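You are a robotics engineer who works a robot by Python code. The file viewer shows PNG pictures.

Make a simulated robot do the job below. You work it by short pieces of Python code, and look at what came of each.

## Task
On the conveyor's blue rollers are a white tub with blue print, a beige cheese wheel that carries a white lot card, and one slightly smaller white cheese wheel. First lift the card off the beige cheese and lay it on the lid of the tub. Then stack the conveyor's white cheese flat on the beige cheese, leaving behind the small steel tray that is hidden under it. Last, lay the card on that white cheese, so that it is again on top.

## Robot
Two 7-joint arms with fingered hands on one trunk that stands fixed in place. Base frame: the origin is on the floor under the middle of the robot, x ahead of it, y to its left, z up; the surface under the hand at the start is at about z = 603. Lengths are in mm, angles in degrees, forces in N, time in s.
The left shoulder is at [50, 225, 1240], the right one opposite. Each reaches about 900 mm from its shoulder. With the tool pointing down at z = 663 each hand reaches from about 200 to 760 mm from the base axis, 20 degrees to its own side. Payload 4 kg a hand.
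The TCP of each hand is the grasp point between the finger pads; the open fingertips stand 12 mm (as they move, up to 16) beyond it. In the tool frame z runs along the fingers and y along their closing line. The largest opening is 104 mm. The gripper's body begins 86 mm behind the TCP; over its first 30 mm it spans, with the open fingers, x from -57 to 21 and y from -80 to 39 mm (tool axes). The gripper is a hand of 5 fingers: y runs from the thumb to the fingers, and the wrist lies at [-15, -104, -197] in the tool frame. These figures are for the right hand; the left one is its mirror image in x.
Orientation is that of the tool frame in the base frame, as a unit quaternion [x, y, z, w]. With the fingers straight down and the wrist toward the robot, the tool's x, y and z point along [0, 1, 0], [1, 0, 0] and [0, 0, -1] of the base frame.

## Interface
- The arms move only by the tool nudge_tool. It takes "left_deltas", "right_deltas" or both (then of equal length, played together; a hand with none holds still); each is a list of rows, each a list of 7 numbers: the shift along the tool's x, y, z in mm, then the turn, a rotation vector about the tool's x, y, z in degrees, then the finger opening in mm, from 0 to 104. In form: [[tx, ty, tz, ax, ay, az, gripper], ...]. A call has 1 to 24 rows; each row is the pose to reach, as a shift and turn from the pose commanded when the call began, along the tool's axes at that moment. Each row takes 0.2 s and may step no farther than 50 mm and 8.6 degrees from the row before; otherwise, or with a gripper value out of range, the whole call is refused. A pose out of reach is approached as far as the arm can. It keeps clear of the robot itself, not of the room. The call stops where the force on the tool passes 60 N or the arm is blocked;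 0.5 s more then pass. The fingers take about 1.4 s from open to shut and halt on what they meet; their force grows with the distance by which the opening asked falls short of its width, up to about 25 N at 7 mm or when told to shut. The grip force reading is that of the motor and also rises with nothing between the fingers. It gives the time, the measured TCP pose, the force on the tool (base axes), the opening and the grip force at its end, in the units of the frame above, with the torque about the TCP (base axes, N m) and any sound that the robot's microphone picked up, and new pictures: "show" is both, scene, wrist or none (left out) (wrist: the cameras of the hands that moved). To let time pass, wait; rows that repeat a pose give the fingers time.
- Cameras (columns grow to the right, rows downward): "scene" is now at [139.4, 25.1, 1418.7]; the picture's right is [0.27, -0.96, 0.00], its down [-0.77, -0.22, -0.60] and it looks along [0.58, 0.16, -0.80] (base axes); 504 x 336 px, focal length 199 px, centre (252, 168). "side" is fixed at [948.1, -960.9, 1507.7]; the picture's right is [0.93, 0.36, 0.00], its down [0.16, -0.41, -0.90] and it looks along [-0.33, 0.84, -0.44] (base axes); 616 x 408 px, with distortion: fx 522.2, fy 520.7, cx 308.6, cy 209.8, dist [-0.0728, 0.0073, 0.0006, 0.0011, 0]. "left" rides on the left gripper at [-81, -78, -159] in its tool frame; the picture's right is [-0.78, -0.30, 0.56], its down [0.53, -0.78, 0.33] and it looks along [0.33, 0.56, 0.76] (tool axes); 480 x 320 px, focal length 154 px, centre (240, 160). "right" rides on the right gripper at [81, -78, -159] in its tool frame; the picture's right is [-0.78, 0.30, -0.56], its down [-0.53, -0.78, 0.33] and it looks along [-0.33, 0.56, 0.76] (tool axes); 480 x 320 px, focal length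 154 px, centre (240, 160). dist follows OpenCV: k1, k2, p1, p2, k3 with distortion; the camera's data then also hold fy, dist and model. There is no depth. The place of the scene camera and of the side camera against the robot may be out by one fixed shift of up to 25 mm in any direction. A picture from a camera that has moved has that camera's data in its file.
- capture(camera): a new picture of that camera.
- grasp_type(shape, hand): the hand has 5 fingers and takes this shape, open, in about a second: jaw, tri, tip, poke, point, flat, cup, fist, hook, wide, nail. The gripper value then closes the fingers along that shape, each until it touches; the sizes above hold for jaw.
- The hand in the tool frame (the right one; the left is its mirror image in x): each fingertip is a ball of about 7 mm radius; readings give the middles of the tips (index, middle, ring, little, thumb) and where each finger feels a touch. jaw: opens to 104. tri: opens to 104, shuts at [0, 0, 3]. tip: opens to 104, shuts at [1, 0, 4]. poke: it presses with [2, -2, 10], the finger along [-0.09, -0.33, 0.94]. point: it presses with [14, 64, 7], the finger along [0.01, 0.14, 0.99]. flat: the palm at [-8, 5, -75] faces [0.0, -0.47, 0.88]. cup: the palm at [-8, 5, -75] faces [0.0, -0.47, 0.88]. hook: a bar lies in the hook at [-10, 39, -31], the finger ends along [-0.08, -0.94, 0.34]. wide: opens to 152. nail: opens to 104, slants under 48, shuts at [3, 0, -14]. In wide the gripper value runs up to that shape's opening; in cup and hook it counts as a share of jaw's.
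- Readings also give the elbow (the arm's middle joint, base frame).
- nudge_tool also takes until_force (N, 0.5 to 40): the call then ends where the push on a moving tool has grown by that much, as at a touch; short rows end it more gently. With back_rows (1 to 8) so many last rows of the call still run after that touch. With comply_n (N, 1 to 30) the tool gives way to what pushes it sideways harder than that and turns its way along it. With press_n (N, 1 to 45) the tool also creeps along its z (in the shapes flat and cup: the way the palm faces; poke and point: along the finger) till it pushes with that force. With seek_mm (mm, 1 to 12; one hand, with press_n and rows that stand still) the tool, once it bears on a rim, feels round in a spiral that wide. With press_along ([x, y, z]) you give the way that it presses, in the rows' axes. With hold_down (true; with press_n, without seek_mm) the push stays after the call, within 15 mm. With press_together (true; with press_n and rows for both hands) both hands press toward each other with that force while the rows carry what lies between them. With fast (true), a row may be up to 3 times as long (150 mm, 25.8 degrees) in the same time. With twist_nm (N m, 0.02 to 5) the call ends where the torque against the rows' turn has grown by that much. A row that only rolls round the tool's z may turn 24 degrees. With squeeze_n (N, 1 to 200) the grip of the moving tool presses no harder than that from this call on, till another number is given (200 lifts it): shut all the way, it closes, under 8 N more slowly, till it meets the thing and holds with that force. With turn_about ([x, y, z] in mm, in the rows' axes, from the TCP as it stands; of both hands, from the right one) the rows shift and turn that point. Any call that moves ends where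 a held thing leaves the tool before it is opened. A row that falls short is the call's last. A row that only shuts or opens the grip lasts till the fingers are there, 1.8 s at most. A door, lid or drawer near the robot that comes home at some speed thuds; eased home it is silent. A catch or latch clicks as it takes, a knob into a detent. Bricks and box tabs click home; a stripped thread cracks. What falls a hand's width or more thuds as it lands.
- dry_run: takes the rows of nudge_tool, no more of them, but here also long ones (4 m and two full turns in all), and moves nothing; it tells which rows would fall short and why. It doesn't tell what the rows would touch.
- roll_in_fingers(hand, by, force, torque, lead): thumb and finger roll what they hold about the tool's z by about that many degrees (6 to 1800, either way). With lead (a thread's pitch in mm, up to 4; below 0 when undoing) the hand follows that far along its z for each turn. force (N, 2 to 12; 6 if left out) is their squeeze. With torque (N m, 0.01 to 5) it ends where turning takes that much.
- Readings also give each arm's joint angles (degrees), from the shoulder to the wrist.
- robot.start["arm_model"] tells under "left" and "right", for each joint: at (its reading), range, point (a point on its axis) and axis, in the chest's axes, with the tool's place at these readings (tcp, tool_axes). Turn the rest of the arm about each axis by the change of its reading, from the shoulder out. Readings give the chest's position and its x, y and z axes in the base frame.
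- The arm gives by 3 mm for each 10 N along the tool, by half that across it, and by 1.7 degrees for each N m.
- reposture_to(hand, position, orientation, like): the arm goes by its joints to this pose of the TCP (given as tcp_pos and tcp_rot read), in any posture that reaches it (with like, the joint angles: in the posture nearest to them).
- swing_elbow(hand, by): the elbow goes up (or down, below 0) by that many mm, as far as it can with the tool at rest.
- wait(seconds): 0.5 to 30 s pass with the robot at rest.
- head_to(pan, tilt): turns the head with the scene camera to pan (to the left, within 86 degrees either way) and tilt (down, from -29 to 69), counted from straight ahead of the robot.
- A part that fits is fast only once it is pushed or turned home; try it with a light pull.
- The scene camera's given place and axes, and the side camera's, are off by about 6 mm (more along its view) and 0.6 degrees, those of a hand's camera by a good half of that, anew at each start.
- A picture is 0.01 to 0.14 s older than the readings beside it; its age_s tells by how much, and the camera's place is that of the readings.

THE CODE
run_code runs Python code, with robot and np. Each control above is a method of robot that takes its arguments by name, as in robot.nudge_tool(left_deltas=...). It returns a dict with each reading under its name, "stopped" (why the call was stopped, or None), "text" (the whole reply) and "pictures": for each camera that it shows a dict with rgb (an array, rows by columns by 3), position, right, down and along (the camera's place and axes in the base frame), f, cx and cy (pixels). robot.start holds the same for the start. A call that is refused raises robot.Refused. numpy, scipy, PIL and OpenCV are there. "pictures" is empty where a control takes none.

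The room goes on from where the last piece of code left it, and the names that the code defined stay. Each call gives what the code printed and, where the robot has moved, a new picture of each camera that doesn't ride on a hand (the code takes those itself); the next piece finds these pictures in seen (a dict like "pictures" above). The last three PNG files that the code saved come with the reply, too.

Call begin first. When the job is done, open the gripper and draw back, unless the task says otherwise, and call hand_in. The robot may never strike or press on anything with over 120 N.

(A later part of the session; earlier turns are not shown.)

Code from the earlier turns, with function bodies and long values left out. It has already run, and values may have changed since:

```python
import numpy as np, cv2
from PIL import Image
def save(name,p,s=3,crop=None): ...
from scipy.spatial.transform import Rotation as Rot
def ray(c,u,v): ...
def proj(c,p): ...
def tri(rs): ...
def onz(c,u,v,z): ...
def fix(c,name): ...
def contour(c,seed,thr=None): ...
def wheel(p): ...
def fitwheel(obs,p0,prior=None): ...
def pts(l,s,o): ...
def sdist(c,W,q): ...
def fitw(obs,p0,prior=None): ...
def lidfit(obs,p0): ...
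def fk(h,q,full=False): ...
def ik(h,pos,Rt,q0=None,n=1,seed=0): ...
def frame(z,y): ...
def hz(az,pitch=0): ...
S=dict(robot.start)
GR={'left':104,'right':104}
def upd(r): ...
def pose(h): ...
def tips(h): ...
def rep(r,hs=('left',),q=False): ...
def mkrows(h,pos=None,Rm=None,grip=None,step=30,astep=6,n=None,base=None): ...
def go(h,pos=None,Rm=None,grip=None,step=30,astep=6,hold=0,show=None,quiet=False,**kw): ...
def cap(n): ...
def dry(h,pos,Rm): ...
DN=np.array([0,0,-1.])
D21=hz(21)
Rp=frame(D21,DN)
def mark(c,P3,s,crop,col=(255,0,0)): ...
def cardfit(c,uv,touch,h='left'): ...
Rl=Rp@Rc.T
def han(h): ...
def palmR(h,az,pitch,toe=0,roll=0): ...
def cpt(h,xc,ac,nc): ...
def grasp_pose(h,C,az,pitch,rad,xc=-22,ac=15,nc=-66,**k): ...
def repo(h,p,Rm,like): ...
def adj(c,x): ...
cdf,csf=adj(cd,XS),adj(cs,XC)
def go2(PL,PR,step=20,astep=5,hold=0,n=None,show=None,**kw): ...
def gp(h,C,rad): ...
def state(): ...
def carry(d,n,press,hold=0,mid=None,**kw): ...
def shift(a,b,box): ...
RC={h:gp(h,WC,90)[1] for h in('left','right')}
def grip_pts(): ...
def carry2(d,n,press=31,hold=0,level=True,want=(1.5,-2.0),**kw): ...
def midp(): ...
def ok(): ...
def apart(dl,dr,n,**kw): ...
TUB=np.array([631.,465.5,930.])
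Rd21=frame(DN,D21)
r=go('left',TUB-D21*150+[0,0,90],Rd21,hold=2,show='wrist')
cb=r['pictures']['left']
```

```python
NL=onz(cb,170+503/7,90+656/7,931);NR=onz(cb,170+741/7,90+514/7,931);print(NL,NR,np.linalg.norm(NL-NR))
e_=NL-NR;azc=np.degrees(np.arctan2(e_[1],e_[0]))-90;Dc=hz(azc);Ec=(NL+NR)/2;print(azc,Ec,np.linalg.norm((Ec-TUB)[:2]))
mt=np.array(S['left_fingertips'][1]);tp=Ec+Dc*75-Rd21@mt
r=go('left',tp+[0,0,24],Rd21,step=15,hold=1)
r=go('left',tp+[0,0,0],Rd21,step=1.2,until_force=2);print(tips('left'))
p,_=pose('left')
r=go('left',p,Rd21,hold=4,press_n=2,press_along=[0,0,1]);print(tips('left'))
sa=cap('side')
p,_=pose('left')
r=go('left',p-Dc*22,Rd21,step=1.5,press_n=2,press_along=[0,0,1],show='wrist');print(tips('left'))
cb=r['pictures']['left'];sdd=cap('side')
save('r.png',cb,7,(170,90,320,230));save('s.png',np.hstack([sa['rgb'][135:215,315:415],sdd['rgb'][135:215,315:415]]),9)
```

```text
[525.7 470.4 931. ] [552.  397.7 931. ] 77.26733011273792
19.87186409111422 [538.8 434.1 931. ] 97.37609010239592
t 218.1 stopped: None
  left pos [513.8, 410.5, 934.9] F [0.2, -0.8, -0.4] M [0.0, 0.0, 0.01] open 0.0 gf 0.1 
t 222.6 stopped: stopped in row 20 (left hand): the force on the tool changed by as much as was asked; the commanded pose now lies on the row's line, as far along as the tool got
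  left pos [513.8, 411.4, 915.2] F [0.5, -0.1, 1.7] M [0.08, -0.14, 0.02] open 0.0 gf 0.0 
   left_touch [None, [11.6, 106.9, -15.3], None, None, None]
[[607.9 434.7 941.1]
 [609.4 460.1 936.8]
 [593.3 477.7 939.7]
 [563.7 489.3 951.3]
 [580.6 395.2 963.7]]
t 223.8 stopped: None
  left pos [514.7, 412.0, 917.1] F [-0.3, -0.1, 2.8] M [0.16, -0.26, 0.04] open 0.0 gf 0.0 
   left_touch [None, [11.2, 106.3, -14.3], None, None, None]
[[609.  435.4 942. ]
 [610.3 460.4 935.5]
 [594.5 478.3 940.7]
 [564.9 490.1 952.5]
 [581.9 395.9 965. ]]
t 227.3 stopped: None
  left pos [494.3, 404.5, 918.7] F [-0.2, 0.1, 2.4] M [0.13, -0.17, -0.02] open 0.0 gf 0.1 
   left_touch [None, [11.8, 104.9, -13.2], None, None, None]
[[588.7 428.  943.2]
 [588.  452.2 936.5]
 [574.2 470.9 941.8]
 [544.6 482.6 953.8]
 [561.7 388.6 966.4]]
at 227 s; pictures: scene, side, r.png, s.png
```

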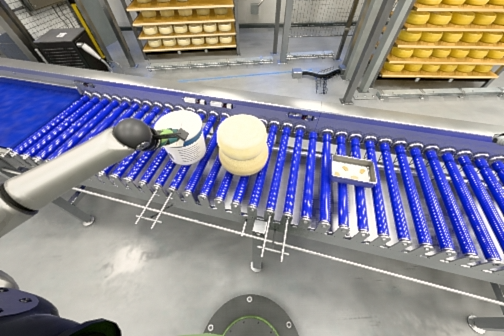

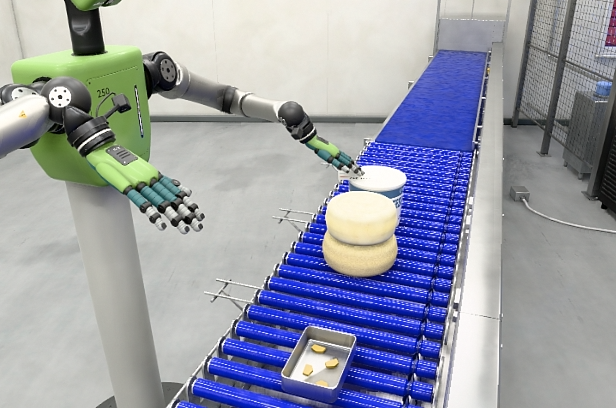

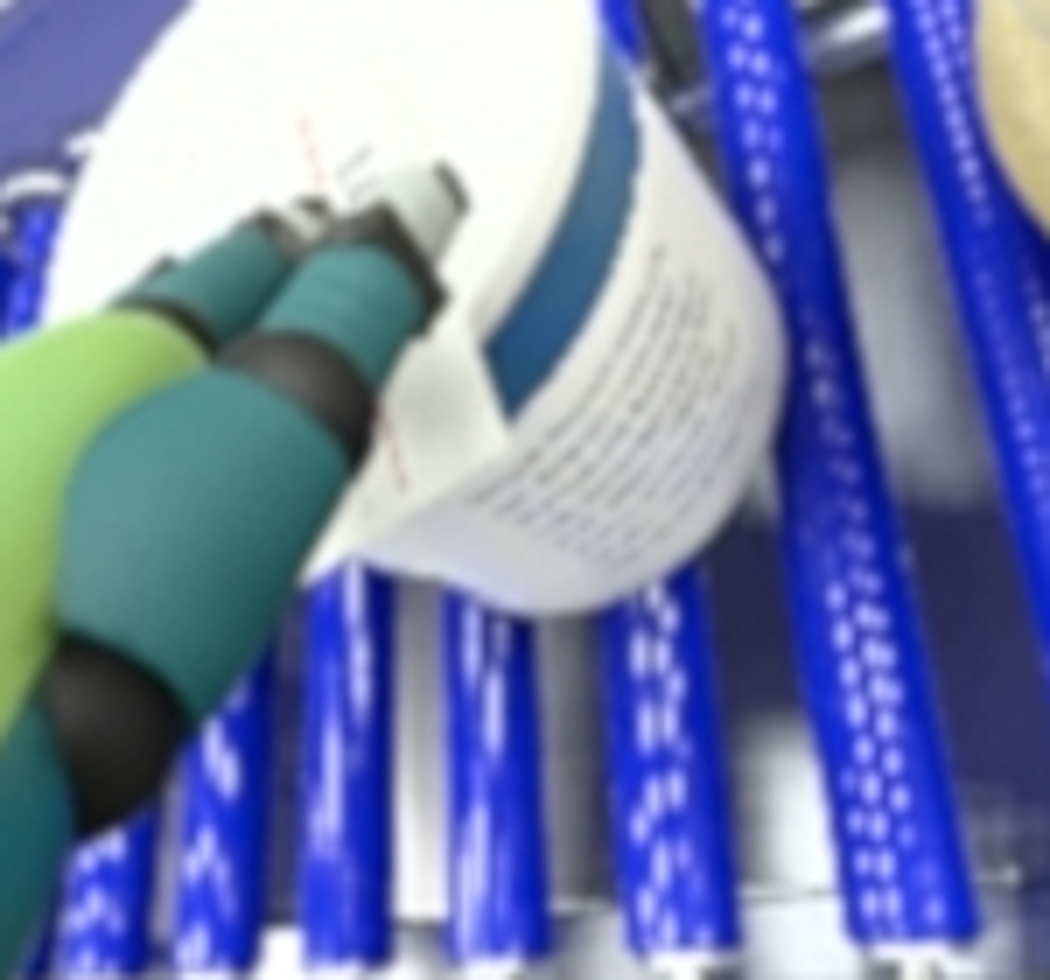

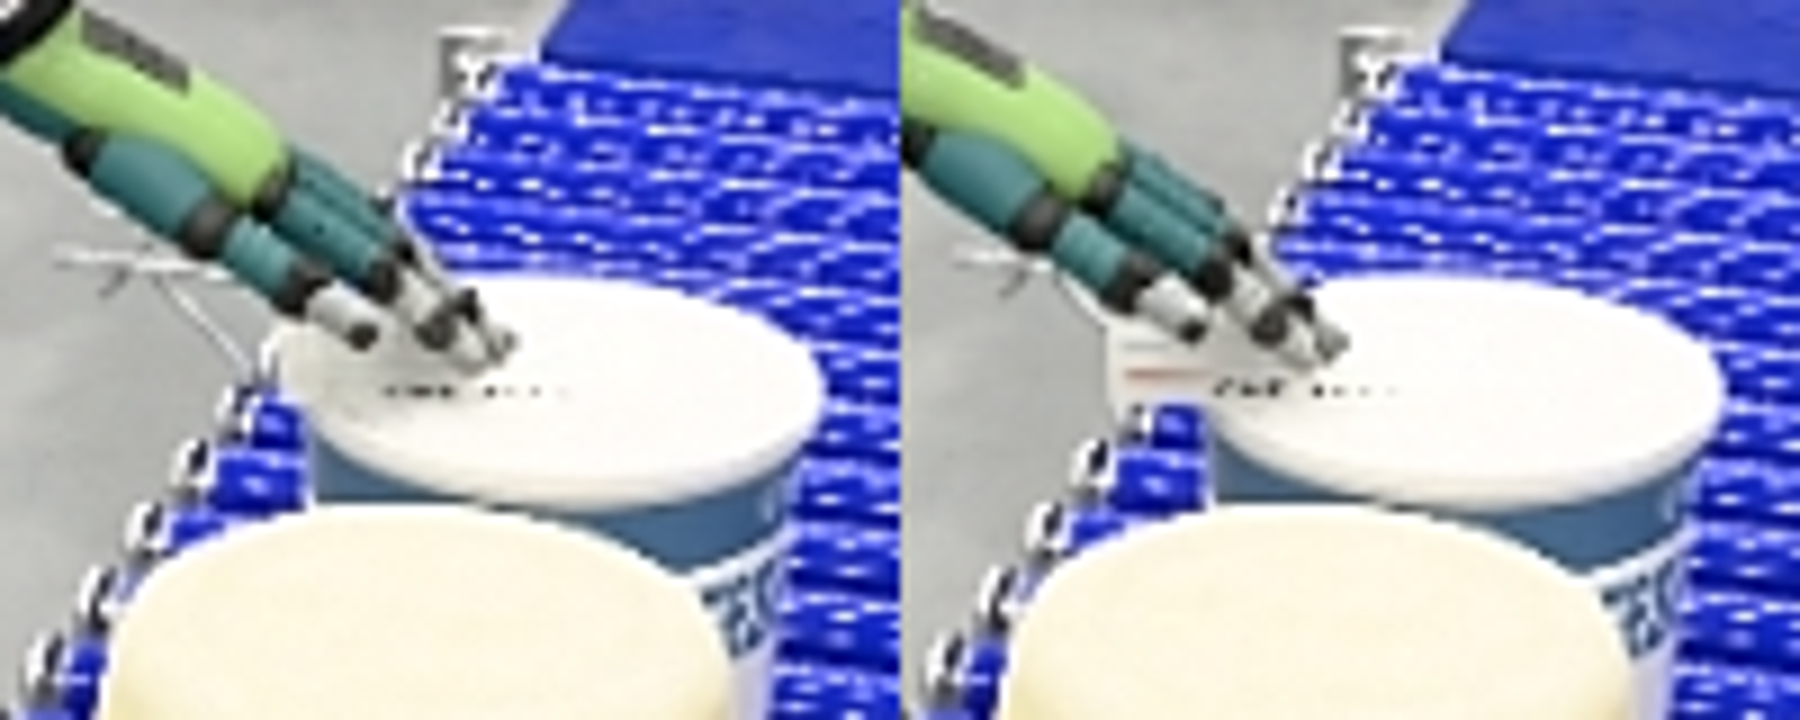

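```python
p,_=pose('left')
r=go('left',p+[0,0,14],Rd21,step=2.5)
r=go('left',p+[-10,0,100],Rd21,step=20,hold=2,show='wrist')
cb=r['pictures']['left'];save('t.png',cb,7,(170,90,320,230))
r=go('left',[520,300,1090],Rd21)
r=upd(robot.grasp_type(shape='jaw',hand='left'))
r=go('left',grip=22,hold=3)
q0=np.array(S['left_joint angles']);print(q0)
e,q1_=ik('left',np.array([500,330,1050.]),Rp,q0=[70,55,-93,125,15,-95,-85])[0];print(e,q1_)
for s in np.linspace(0,1,7):
    p,Rm,J=fk('left',q0+(q1_-q0)*s,True);print(p,Rm[:,2]*10,Rm[:,1]*10,J[3],J[5])
```

```text
t 229.0 stopped: None
  left pos [494.4, 403.3, 931.6] F [0.1, 0.1, 0.4] M [-0.02, 0.0, 0.01] open 0.0 gf 0.0 
t 230.5 stopped: None
  left pos [483.4, 404.7, 1018.9] F [1.5, 0.1, 0.0] M [0.02, 0.01, 0.04] open 0.0 gf 0.0 
t 232.0 stopped: None
  left pos [520.0, 299.1, 1090.1] F [-0.8, 0.2, -0.1] M [-0.04, -0.02, -0.03] open 0.0 gf 0.1 
t 235.0 stopped: None
  left pos [520.4, 298.9, 1090.3] F [-0.6, 0.7, 0.8] M [-0.02, 0.0, 0.02] open 21.2 gf 0.1 
[  51.2   51.3  -32.1  120.3   43.3 -107.7   58.6]
0.0 [ 72.1  69.1 -89.6 137.5  20.5 -86.5 -84.9]
[ 519.9  299.6 1089.8] [ -0.  -0. -10.] [ 9.3  3.6 -0. ] [ 238.2  491.5 1110.8] [ 417.4  277.  1287.4]
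[ 513.1  310.4 1078.7] [ 0.1  3.6 -9.3] [10.  -0.3 -0. ] [ 234.8  501.3 1127.6] [ 407.3  256.9 1268.4]
[ 509.4  324.8 1072.2] [ 1.2  6.5 -7.5] [ 9.2 -3.6 -1.6] [ 229.3  510.8 1143.6] [ 394.7  243.6 1246.3]
[ 508.6  337.  1069.4] [ 3.2  8.1 -4.9] [ 7.2 -5.4 -4.3] [ 221.6  520.  1158.6] [ 379.8  236.8 1222.5]
[ 508.8  342.7 1067.3] [ 5.5  8.  -2.4] [ 4.6 -5.3 -7.2] [ 212.   528.8 1172.4] [ 362.7  235.6 1198.5]
[ 507.   340.2 1061.8] [ 7.7  6.3 -0.6] [ 2.  -3.2 -9.3] [ 200.5  537.1 1184.8] [ 343.1  238.9 1175.6]
[ 500.  330. 1050.] [9.3 3.6 0. ] [ -0.  -0. -10.] [ 187.2  544.8 1195.8] [ 321.2  245.4 1154.5]
at 235 s; pictures: scene, side, t.png
```

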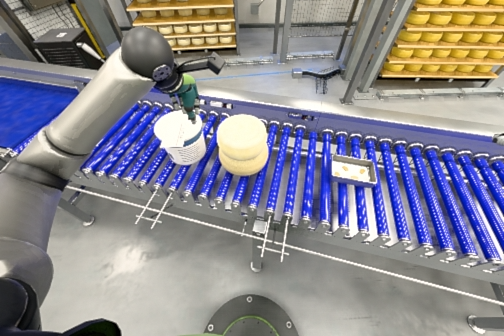

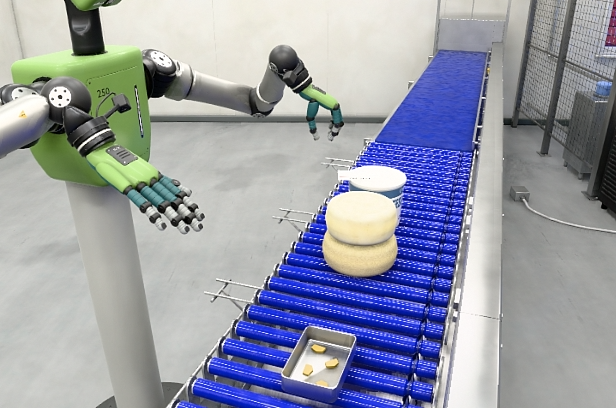

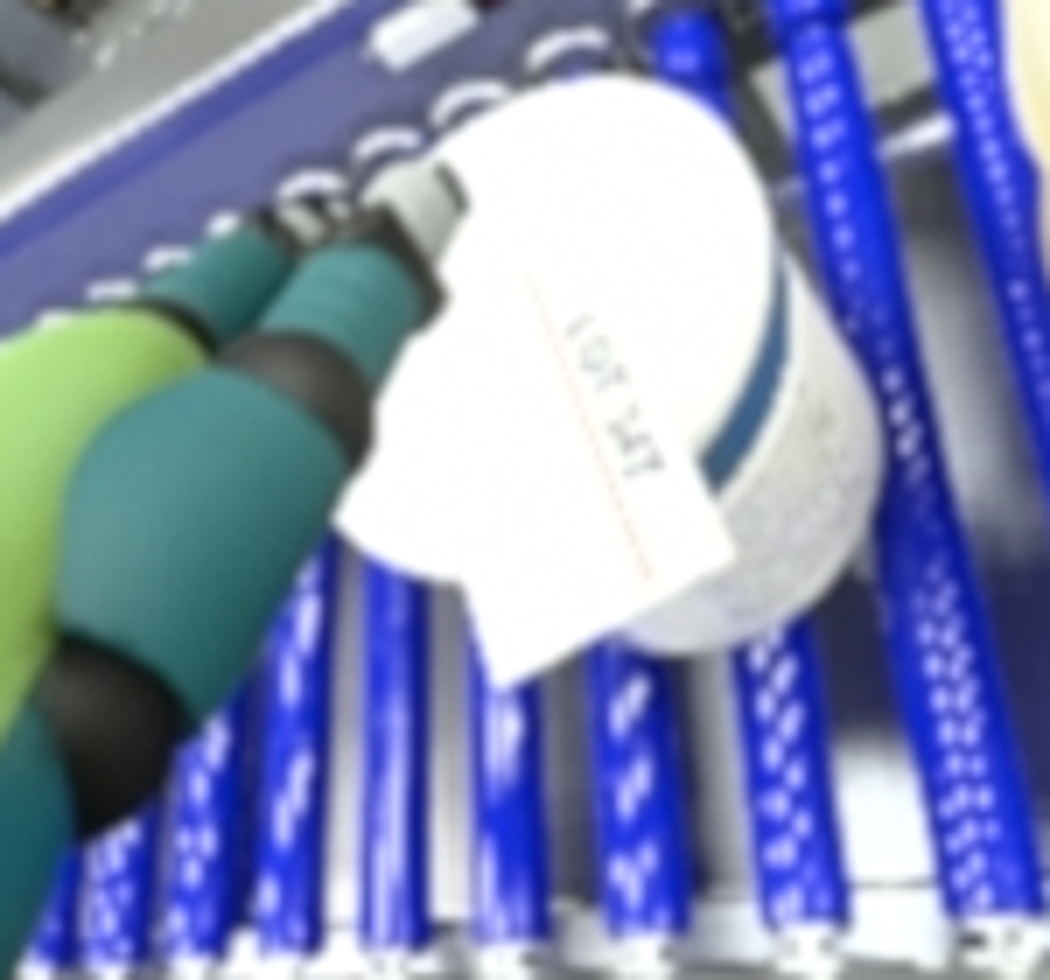

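```python
NL=onz(cb,170+500/7,90+690/7,931.5);NR=onz(cb,170+738/7,90+553/7,931.5);print(NL,NR,np.linalg.norm(NL-NR))
e_=NL-NR;azc=np.degrees(np.arctan2(e_[1],e_[0]))-90;Dc=hz(azc);Ec=(NL+NR)/2;print(azc,Ec,np.linalg.norm((Ec-TUB)[:2]))
r=repo('left',[505,340,1040],Rp,q1_)
Rg=frame(Dc,DN)@Rot.from_rotvec(np.radians([-3,0,9.5])).as_matrix();print(Rg*10,Rl*10)
r=go('left',Ec-Dc*32+[0,0,40],Rg,step=15,astep=2)
r=go('left',Ec-Dc*30,Rg,step=8,hold=1)
r=go('left',Ec-Dc*22,Rg,step=3,hold=2,show='wrist');print(S['left_joint angles'],S['left_fingertips'])
cb=r['pictures']['left']
Image.fromarray(mark(cb,np.vstack([NL,NR,tips('left')]),10,np.array((190,135,310,235)))).save('u.png')
save('v.png',cap('side'),10,(295,140,405,220))
```

```text
[507.3 462.7 931.5] [532.6 391.3 931.5] 75.67336761217044
19.489389923998644 [519.9 427.  931.5] 117.54995482041602
ik 0.0 [ 71.1  70.2 -90.2 135.8  19.1 -83.6 -85. ]
t 238.3 stopped: None
  left pos [505.8, 341.0, 1040.2] F [-0.4, -0.2, -0.1] M [0.01, -0.01, 0.01] open 21.2 gf 0.0 q [67.1, 70.1, -85.9, 135.7, 18.4, -83.9, -86.4]
[[ 3.2 -1.   9.4]
 [-9.3  1.4  3.4]
 [-1.6 -9.8 -0.5]] [[ 3.2 -1.5  9.3]
 [-9.3  1.4  3.5]
 [-1.8 -9.8 -1. ]]
t 240.2 stopped: None
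  left pos [489.4, 414.6, 971.7] F [-0.6, -0.1, 0.2] M [-0.02, 0.02, -0.01] open 21.2 gf 0.1 
t 241.7 stopped: None
  left pos [490.7, 417.9, 930.8] F [-0.6, 0.2, 0.0] M [-0.03, -0.01, -0.01] open 21.2 gf 0.2 
t 242.8 stopped: None
  left pos [499.9, 418.8, 932.7] F [-0.3, -0.6, -0.4] M [-0.02, 0.02, -0.01] open 21.2 gf 0.1 
[59.5, 75.1, -95.3, 123.8, 7.7, -69.3, -88.1] [[-5.9, 18.1, 4.4], [11.2, 18.0, 4.7], [27.6, 18.8, 0.3], [43.0, 19.8, -12.3], [-0.2, -18.3, 3.1]]
at 243 s; pictures: scene, side, u.png, v.png
```

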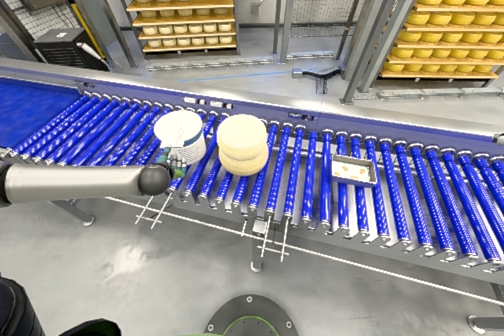

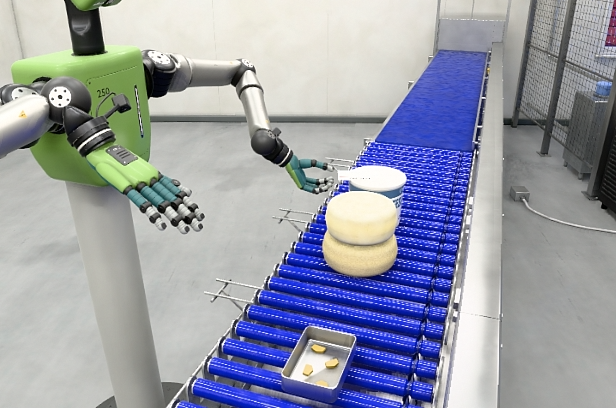

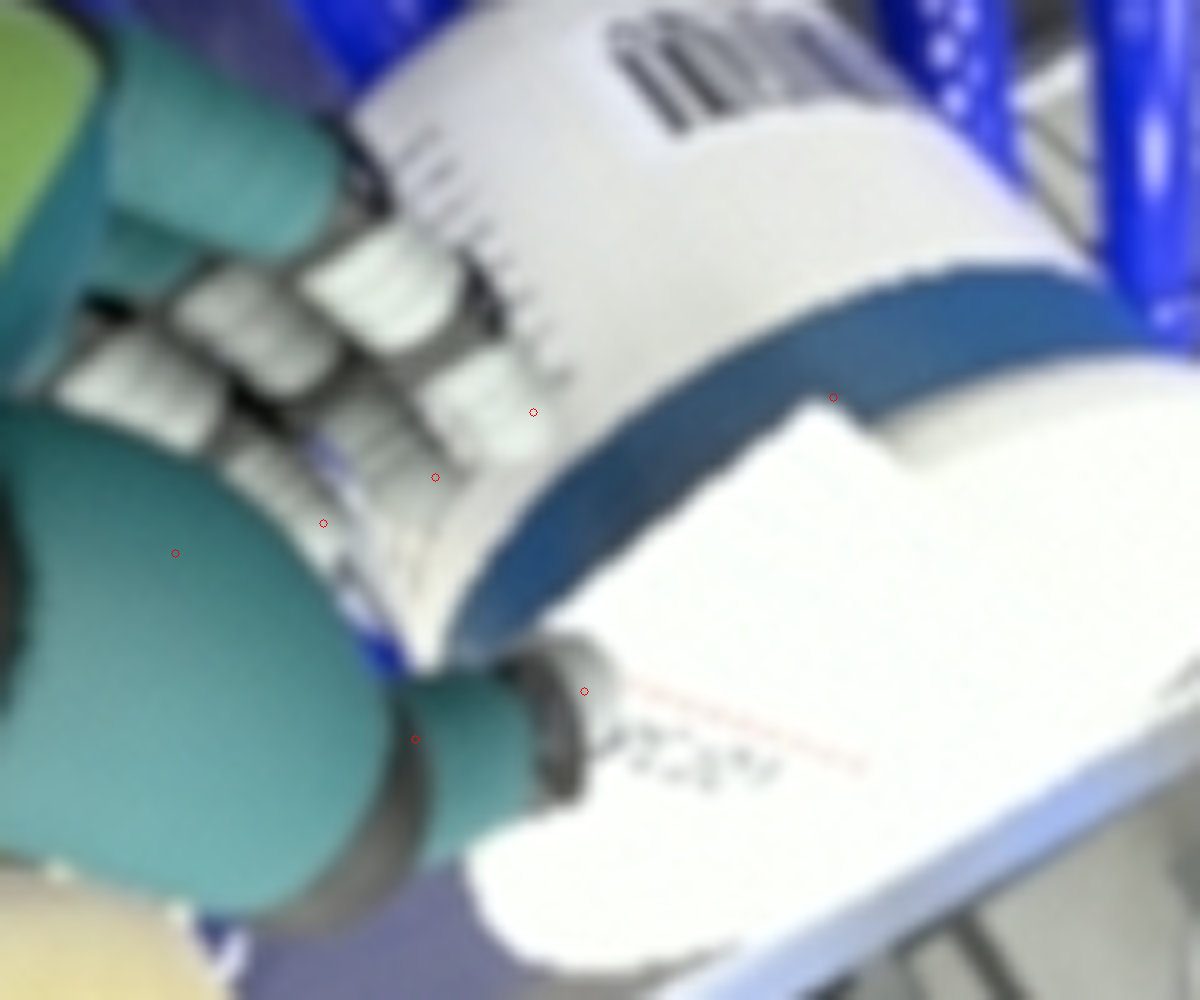

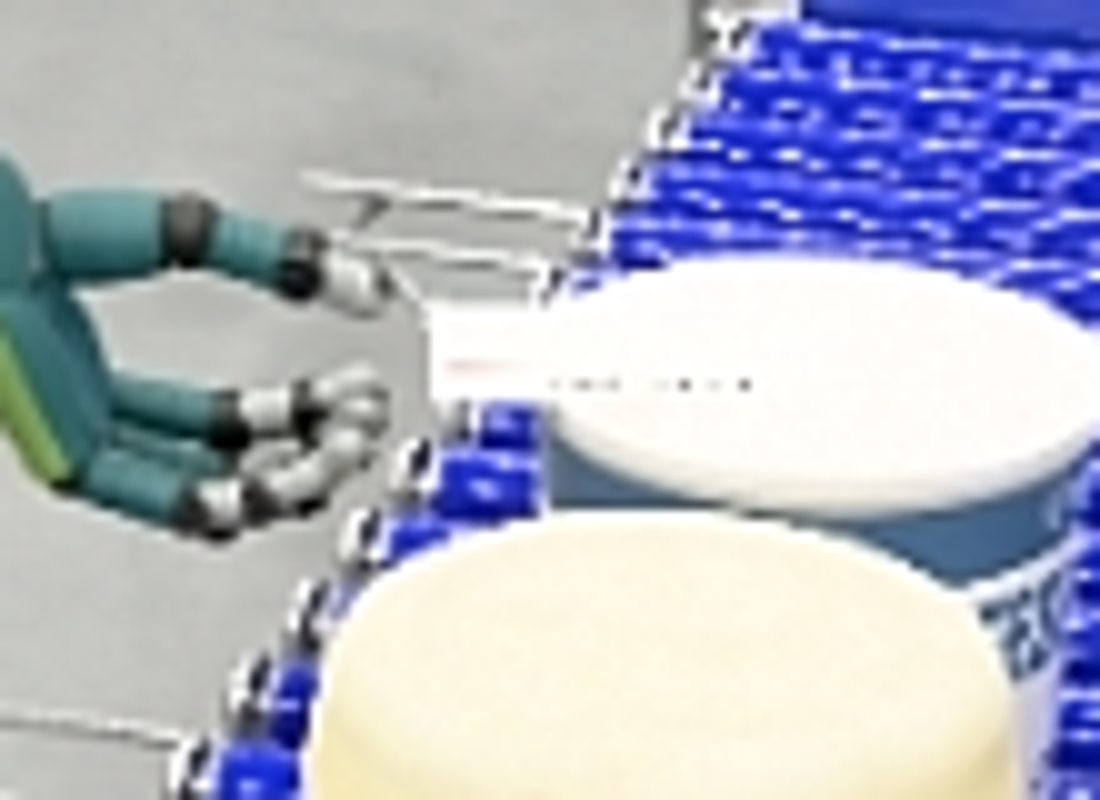

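```python
r=go('left',Ec+Dc*12+[0,0,0.5],Rg,step=2.5,until_force=3)
s0=cap('side')
r=go('left',grip=8,hold=2,squeeze_n=6)
r=go('left',grip=0,hold=4,squeeze_n=6)
s1=cap('side')
if r.get('left_touch') and r['left_touch'][4]:
    p,_=pose('left')
    r=go('left',p+[0,0,15],Rg,step=3)
    r=go('left',p+[0,0,75],Rg,step=10,hold=1,show='wrist')
    cb=r['pictures']['left'];s2=cap('side')
    save('w.png',cb,10,(190,135,310,235))
    save('x.png',np.hstack([s['rgb'][125:215,315:405] for s in(s0,s1,s2)]),7)
```

```text
t 245.9 stopped: None
  left pos [530.4, 432.1, 930.8] F [0.1, -0.1, -0.5] M [0.02, -0.02, 0.0] open 21.2 gf 0.0 
t 247.2 stopped: None
  left pos [530.2, 432.2, 931.0] F [-0.1, 0.5, 0.4] M [0.0, -0.01, -0.02] open 6.0 gf 0.0 
t 248.7 stopped: None
  left pos [530.2, 432.1, 931.0] F [0.0, 0.1, 0.2] M [-0.03, 0.01, 0.0] open 0.1 gf 6.1 
   left_touch [[-7.1, 0.8, 3.8], [9.8, -1.9, 2.9], [27.1, -5.7, -0.5], None, [0.2, -0.5, 3.5]]
t 250.1 stopped: None
  left pos [530.7, 432.0, 946.1] F [-0.4, 0.9, 0.7] M [0.04, -0.01, 0.0] open 0.1 gf 5.8 
   left_touch [[-6.9, 0.7, 4.2], [9.8, -1.5, 3.1], [26.5, -4.9, -0.5], None, [-0.2, -0.6, 3.2]]
t 251.7 stopped: None
  left pos [530.0, 431.4, 1007.3] F [0.1, 0.2, -0.3] M [-0.04, 0.03, -0.03] open 0.1 gf 6.2 
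   left_touch [[-6.1, 0.7, 3.9], [10.1, -1.7, 4.1], [27.3, -4.3, -0.2], None, [1.5, -1.4, 3.4]]
at 252 s; pictures: scene, side, w.png, x.png
```

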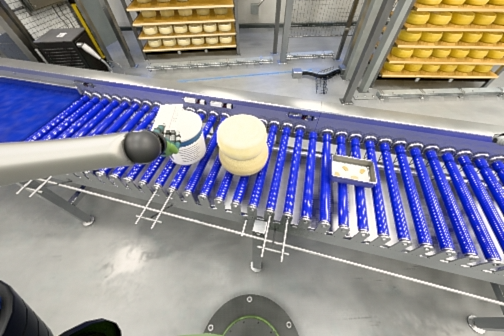

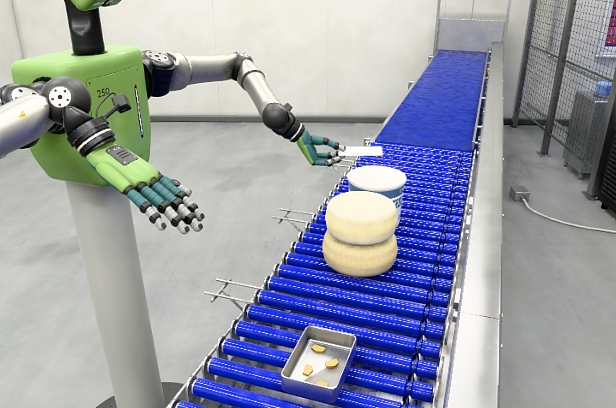

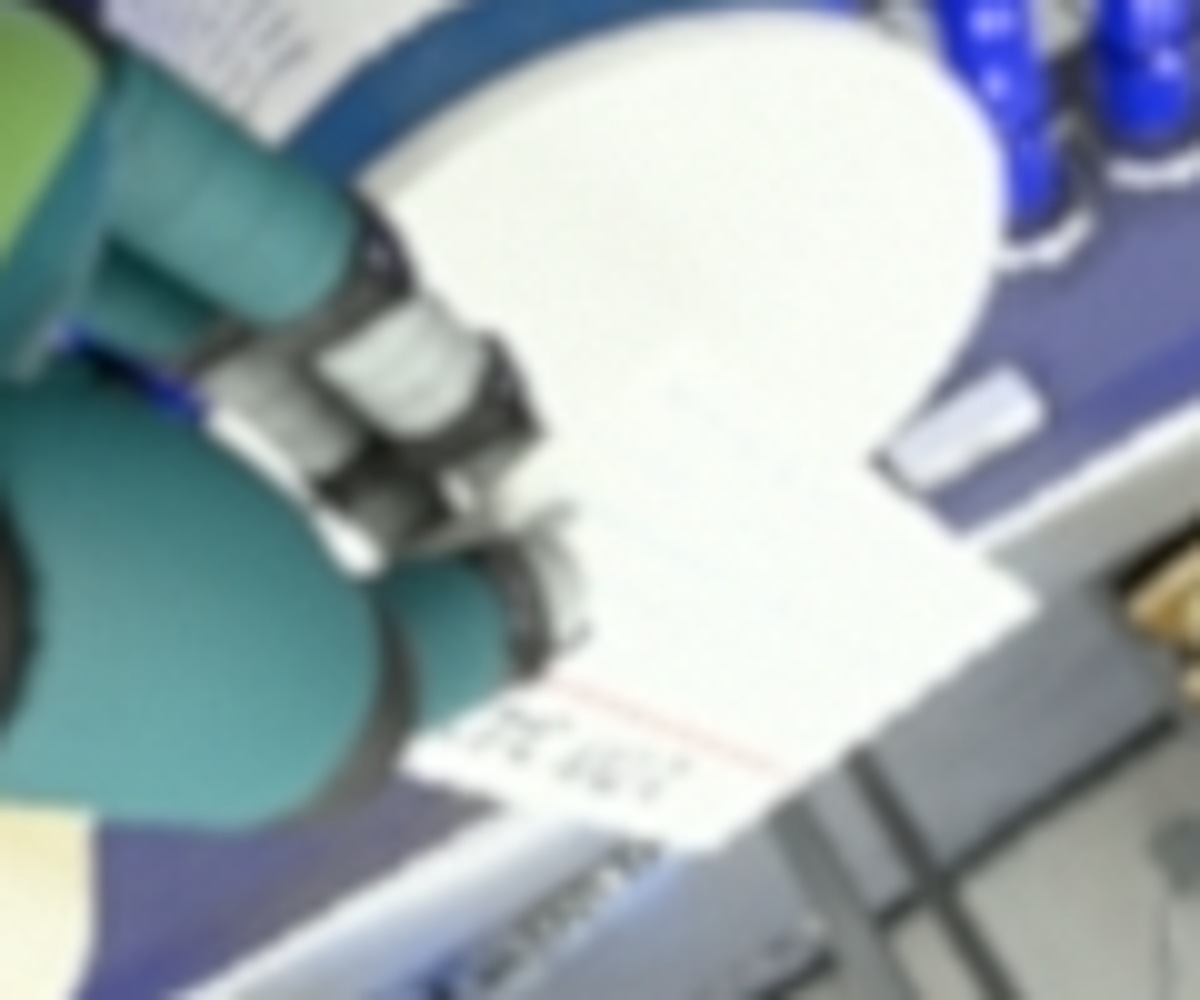

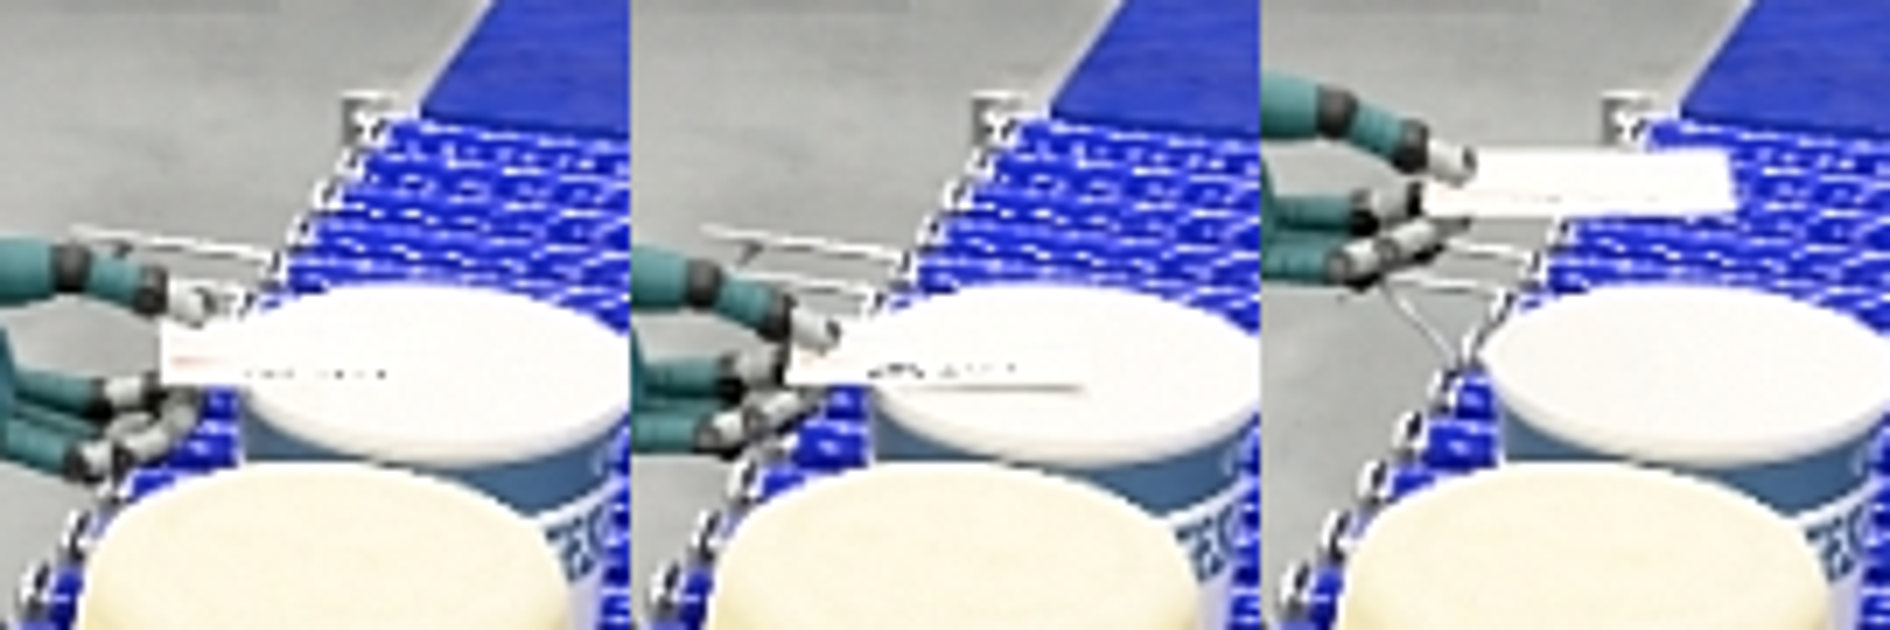

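```python
qs=pts([(283,530),(295,450),(350,380),(440,340),(560,327),(680,343),(790,390),(845,455),(857,540),(840,640),(790,715),(690,755),(590,763),(470,748),(370,710),(310,640)],8,(290,150))
qc=pts([(768,400),(790,310),(870,235),(960,198),(1040,190),(1140,210),(1230,280),(1270,380),(1200,585),(1120,645),(1030,660),(930,645),(840,585),(785,500)],10,(140,95))
pw4,e=fitw([(cdf,qs),(csf,qc)],[655,215,953,92,85,20,30],lambda p:[(p[3]-92),(p[2]-p[4]-868)]);print(pw4,e)
WT=np.array([pw4[0],pw4[1],pw4[2]])
tg=WT-Dc*104
r=go('left',[tg[0]-10,tg[1],1005],Rg,step=14)
r=go('left',tg+[0,0,25],Rg,step=6,hold=1,show='wrist');print(S['left_joint angles'])
cb=r['pictures']['left']
save('y.png',cb,8,(180,115,330,245));save('z.png',cap('side'),10,(290,160,410,260))
```

```text
[652.8 219.1 953.5  91.8  85.5  22.2  35.3] 0.2838818886052501
t 255.6 stopped: None
  left pos [545.0, 184.1, 1004.3] F [0.6, 0.1, 0.9] M [0.0, -0.01, 0.01] open 0.1 gf 5.9 
   left_touch [[-7.0, 1.6, 3.8], [9.1, -2.0, 3.9], [25.7, -6.1, -0.3], None, [1.4, -1.1, 4.0]]
t 256.9 stopped: None
  left pos [556.0, 185.2, 978.2] F [0.9, -0.4, -0.6] M [-0.02, -0.01, 0.01] open 0.1 gf 6.5 
   left_touch [[-6.8, 2.2, 4.2], [9.1, -2.1, 3.9], [25.0, -6.6, 0.1], None, [0.7, -1.0, 4.3]]
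[67.1, 35.6, -91.6, 116.6, 18.4, -101.6, -86.0]
at 257 s; pictures: scene, side, y.png, z.png
```

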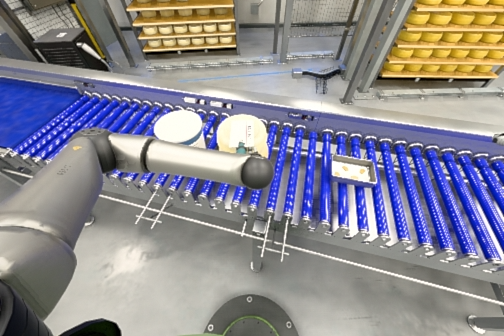

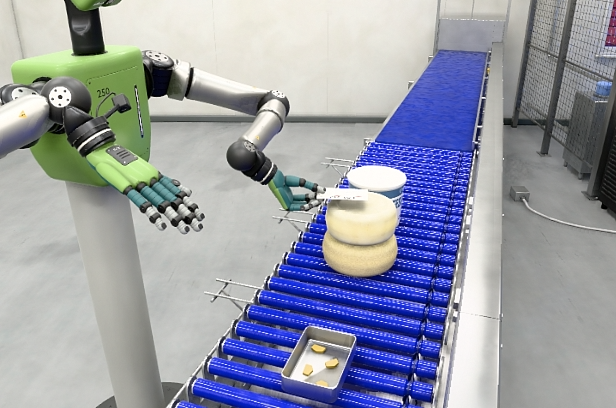

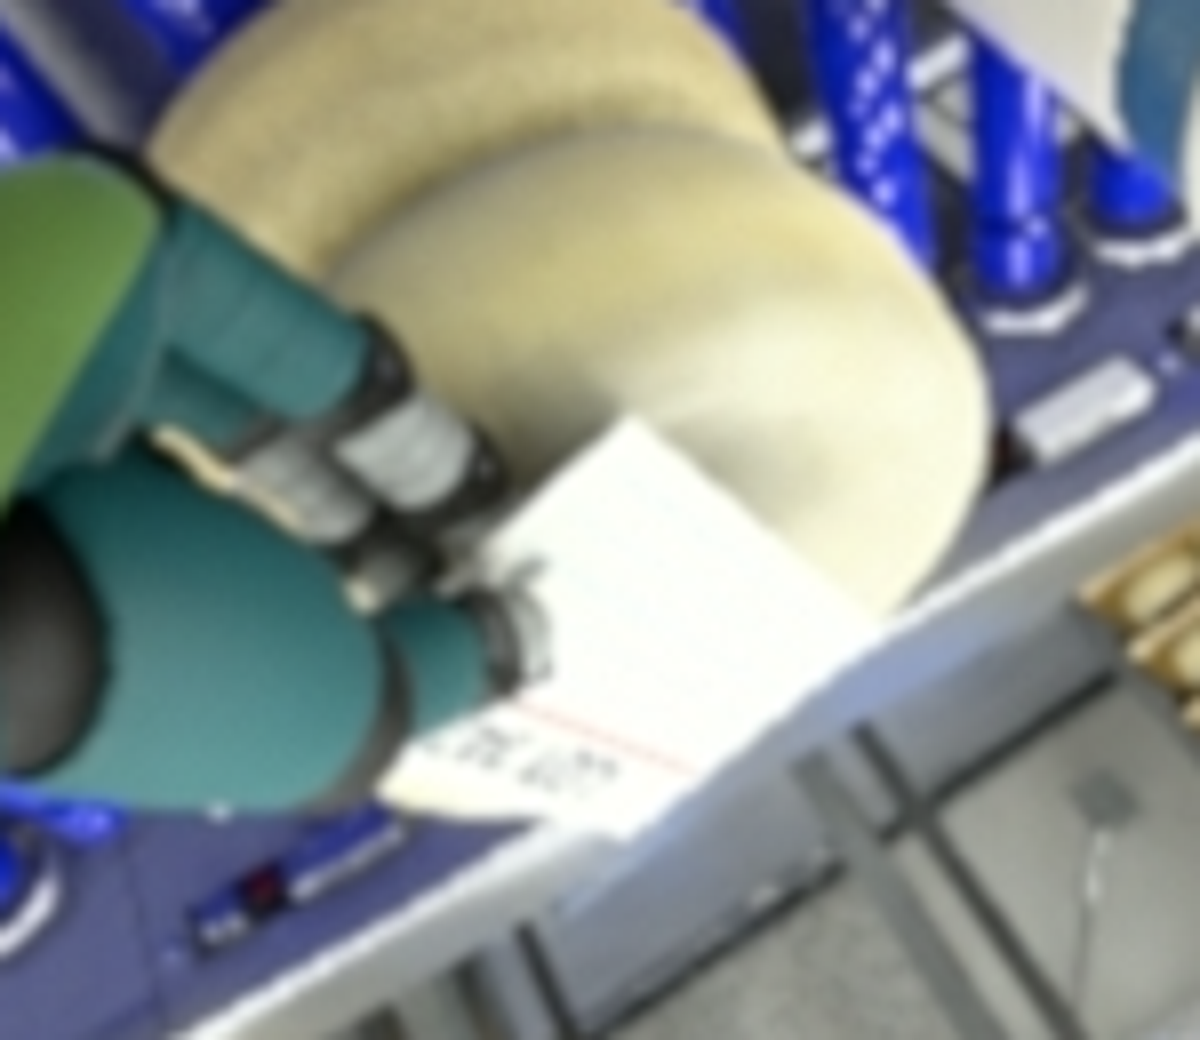

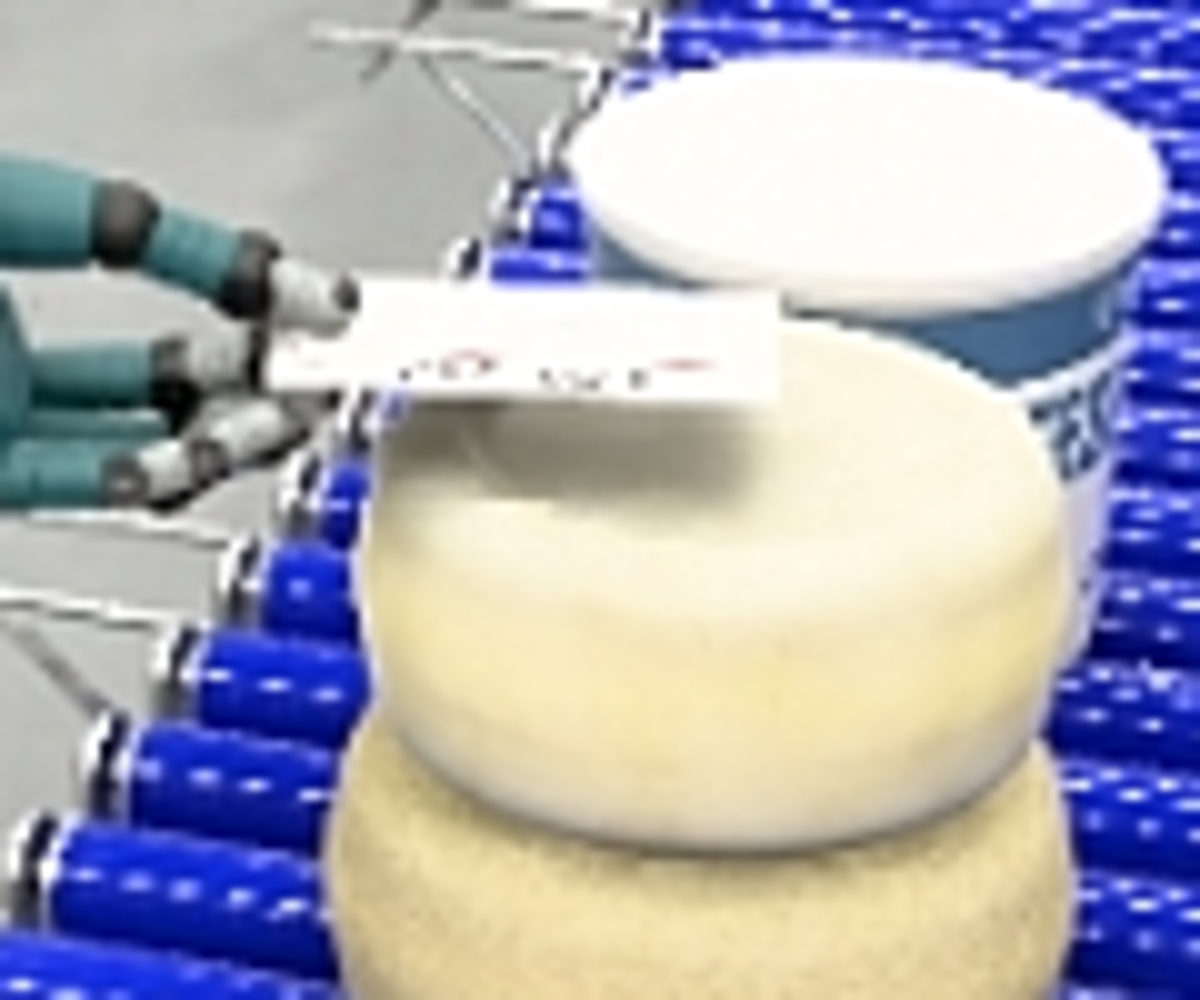

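```python
r=go('left',tg+Dc*1+[0,0,1.0],Rg,step=2,until_force=2.5,show='wrist')
cb=r['pictures']['left']
save('y2.png',cb,8,(180,115,330,245));save('z2.png',cap('side'),10,(290,160,410,260))
```

```text
t 259.6 stopped: None
  left pos [554.0, 184.0, 954.1] F [0.5, -0.6, 0.2] M [-0.01, 0.01, 0.01] open 0.1 gf 6.0 
   left_touch [[-7.7, 2.6, 4.2], [9.6, -1.6, 3.2], [25.7, -4.5, -0.3], None, [-0.2, -1.7, 4.0]]
at 260 s; pictures: scene, side, y2.png, z2.png
```

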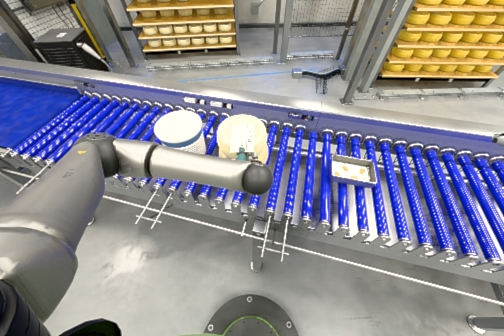

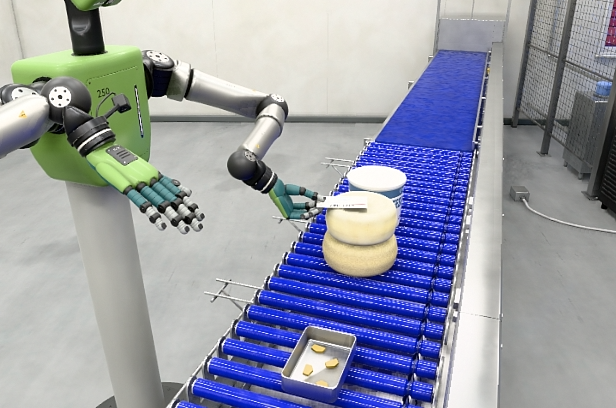

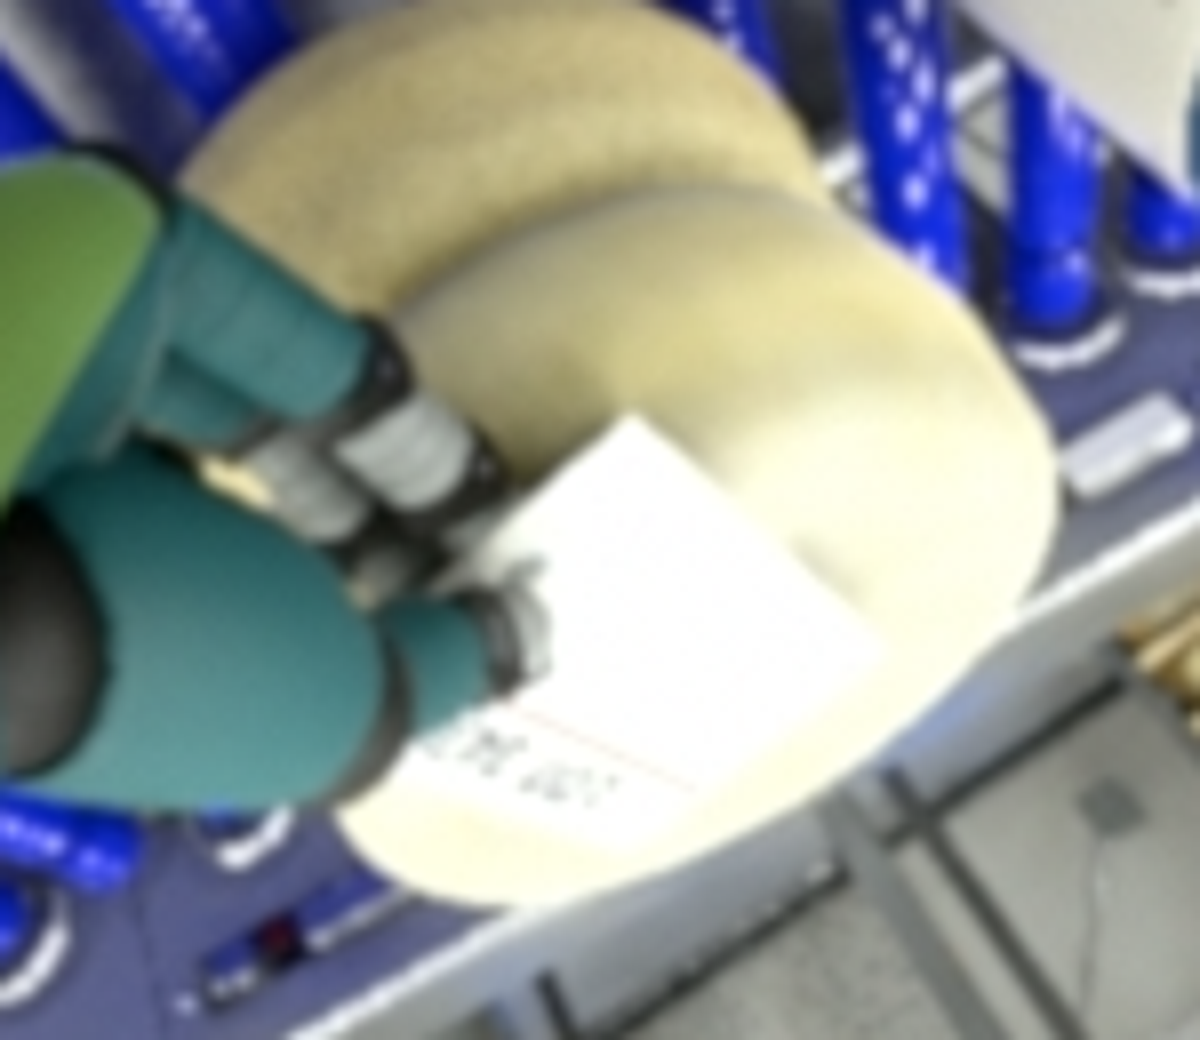

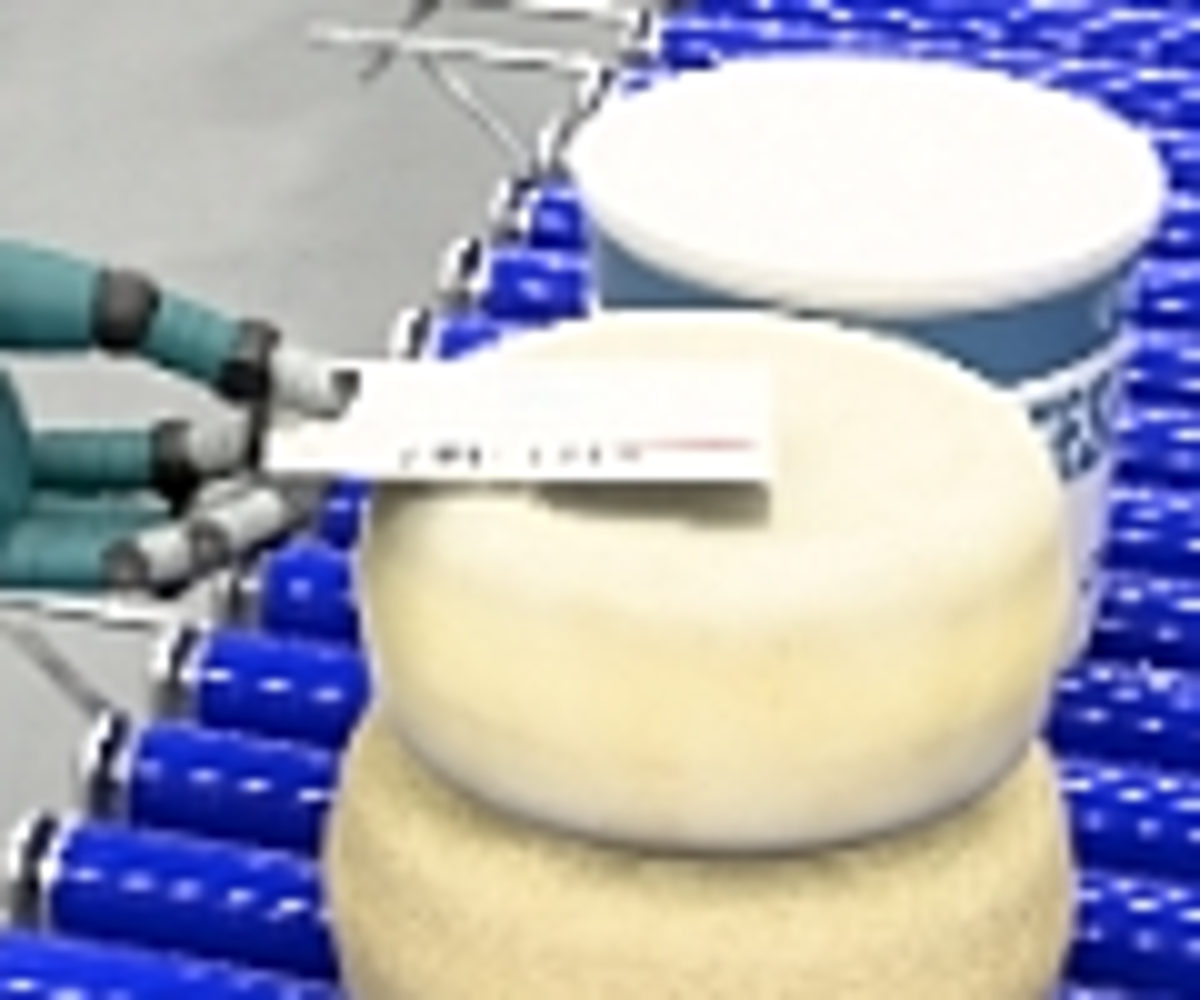

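```python
p,_=pose('left')
r=go('left',p+Dc*3.5+[0,0,-1],Rg,step=.7,until_force=2.5)
PT2=pose('left')[0]
r=go('left',grip=8,hold=3)
s0=cap('side')
r=go('left',grip=18,hold=3)
r=go('left',PT2-Dc*40,Rg,step=4,show='wrist')
cb=r['pictures']['left'];s1=cap('side')
save('y3.png',cb,8,(180,115,330,245));save('z3.png',np.hstack([s['rgb'][175:250,295:405] for s in(s0,s1)]),8)
```

```text
t 261.2 stopped: None
  left pos [557.6, 186.0, 953.7] F [-0.2, -0.4, 0.8] M [0.03, 0.0, -0.01] open 0.1 gf 5.8 
   left_touch [[-7.1, 2.2, 4.1], [10.1, -2.3, 2.9], [25.6, -4.9, -0.8], None, [0.8, -0.5, 3.9]]
t 263.0 stopped: None
  left pos [557.6, 186.0, 953.7] F [0.3, 0.4, 0.4] M [0.0, -0.01, 0.01] open 5.0 gf 0.1 
t 264.5 stopped: None
  left pos [557.1, 185.9, 953.9] F [-1.3, -0.8, 1.2] M [-0.05, 0.0, 0.03] open 15.7 gf 0.0 
   left_touch [None, [13.9, 13.8, 11.4], None, None, None]
t 267.0 stopped: None
  left pos [521.4, 173.0, 952.7] F [-0.5, 1.5, 0.6] M [0.02, 0.05, 0.0] open 15.3 gf 0.1
at 267 s; pictures: scene, side, y3.png, z3.png
```

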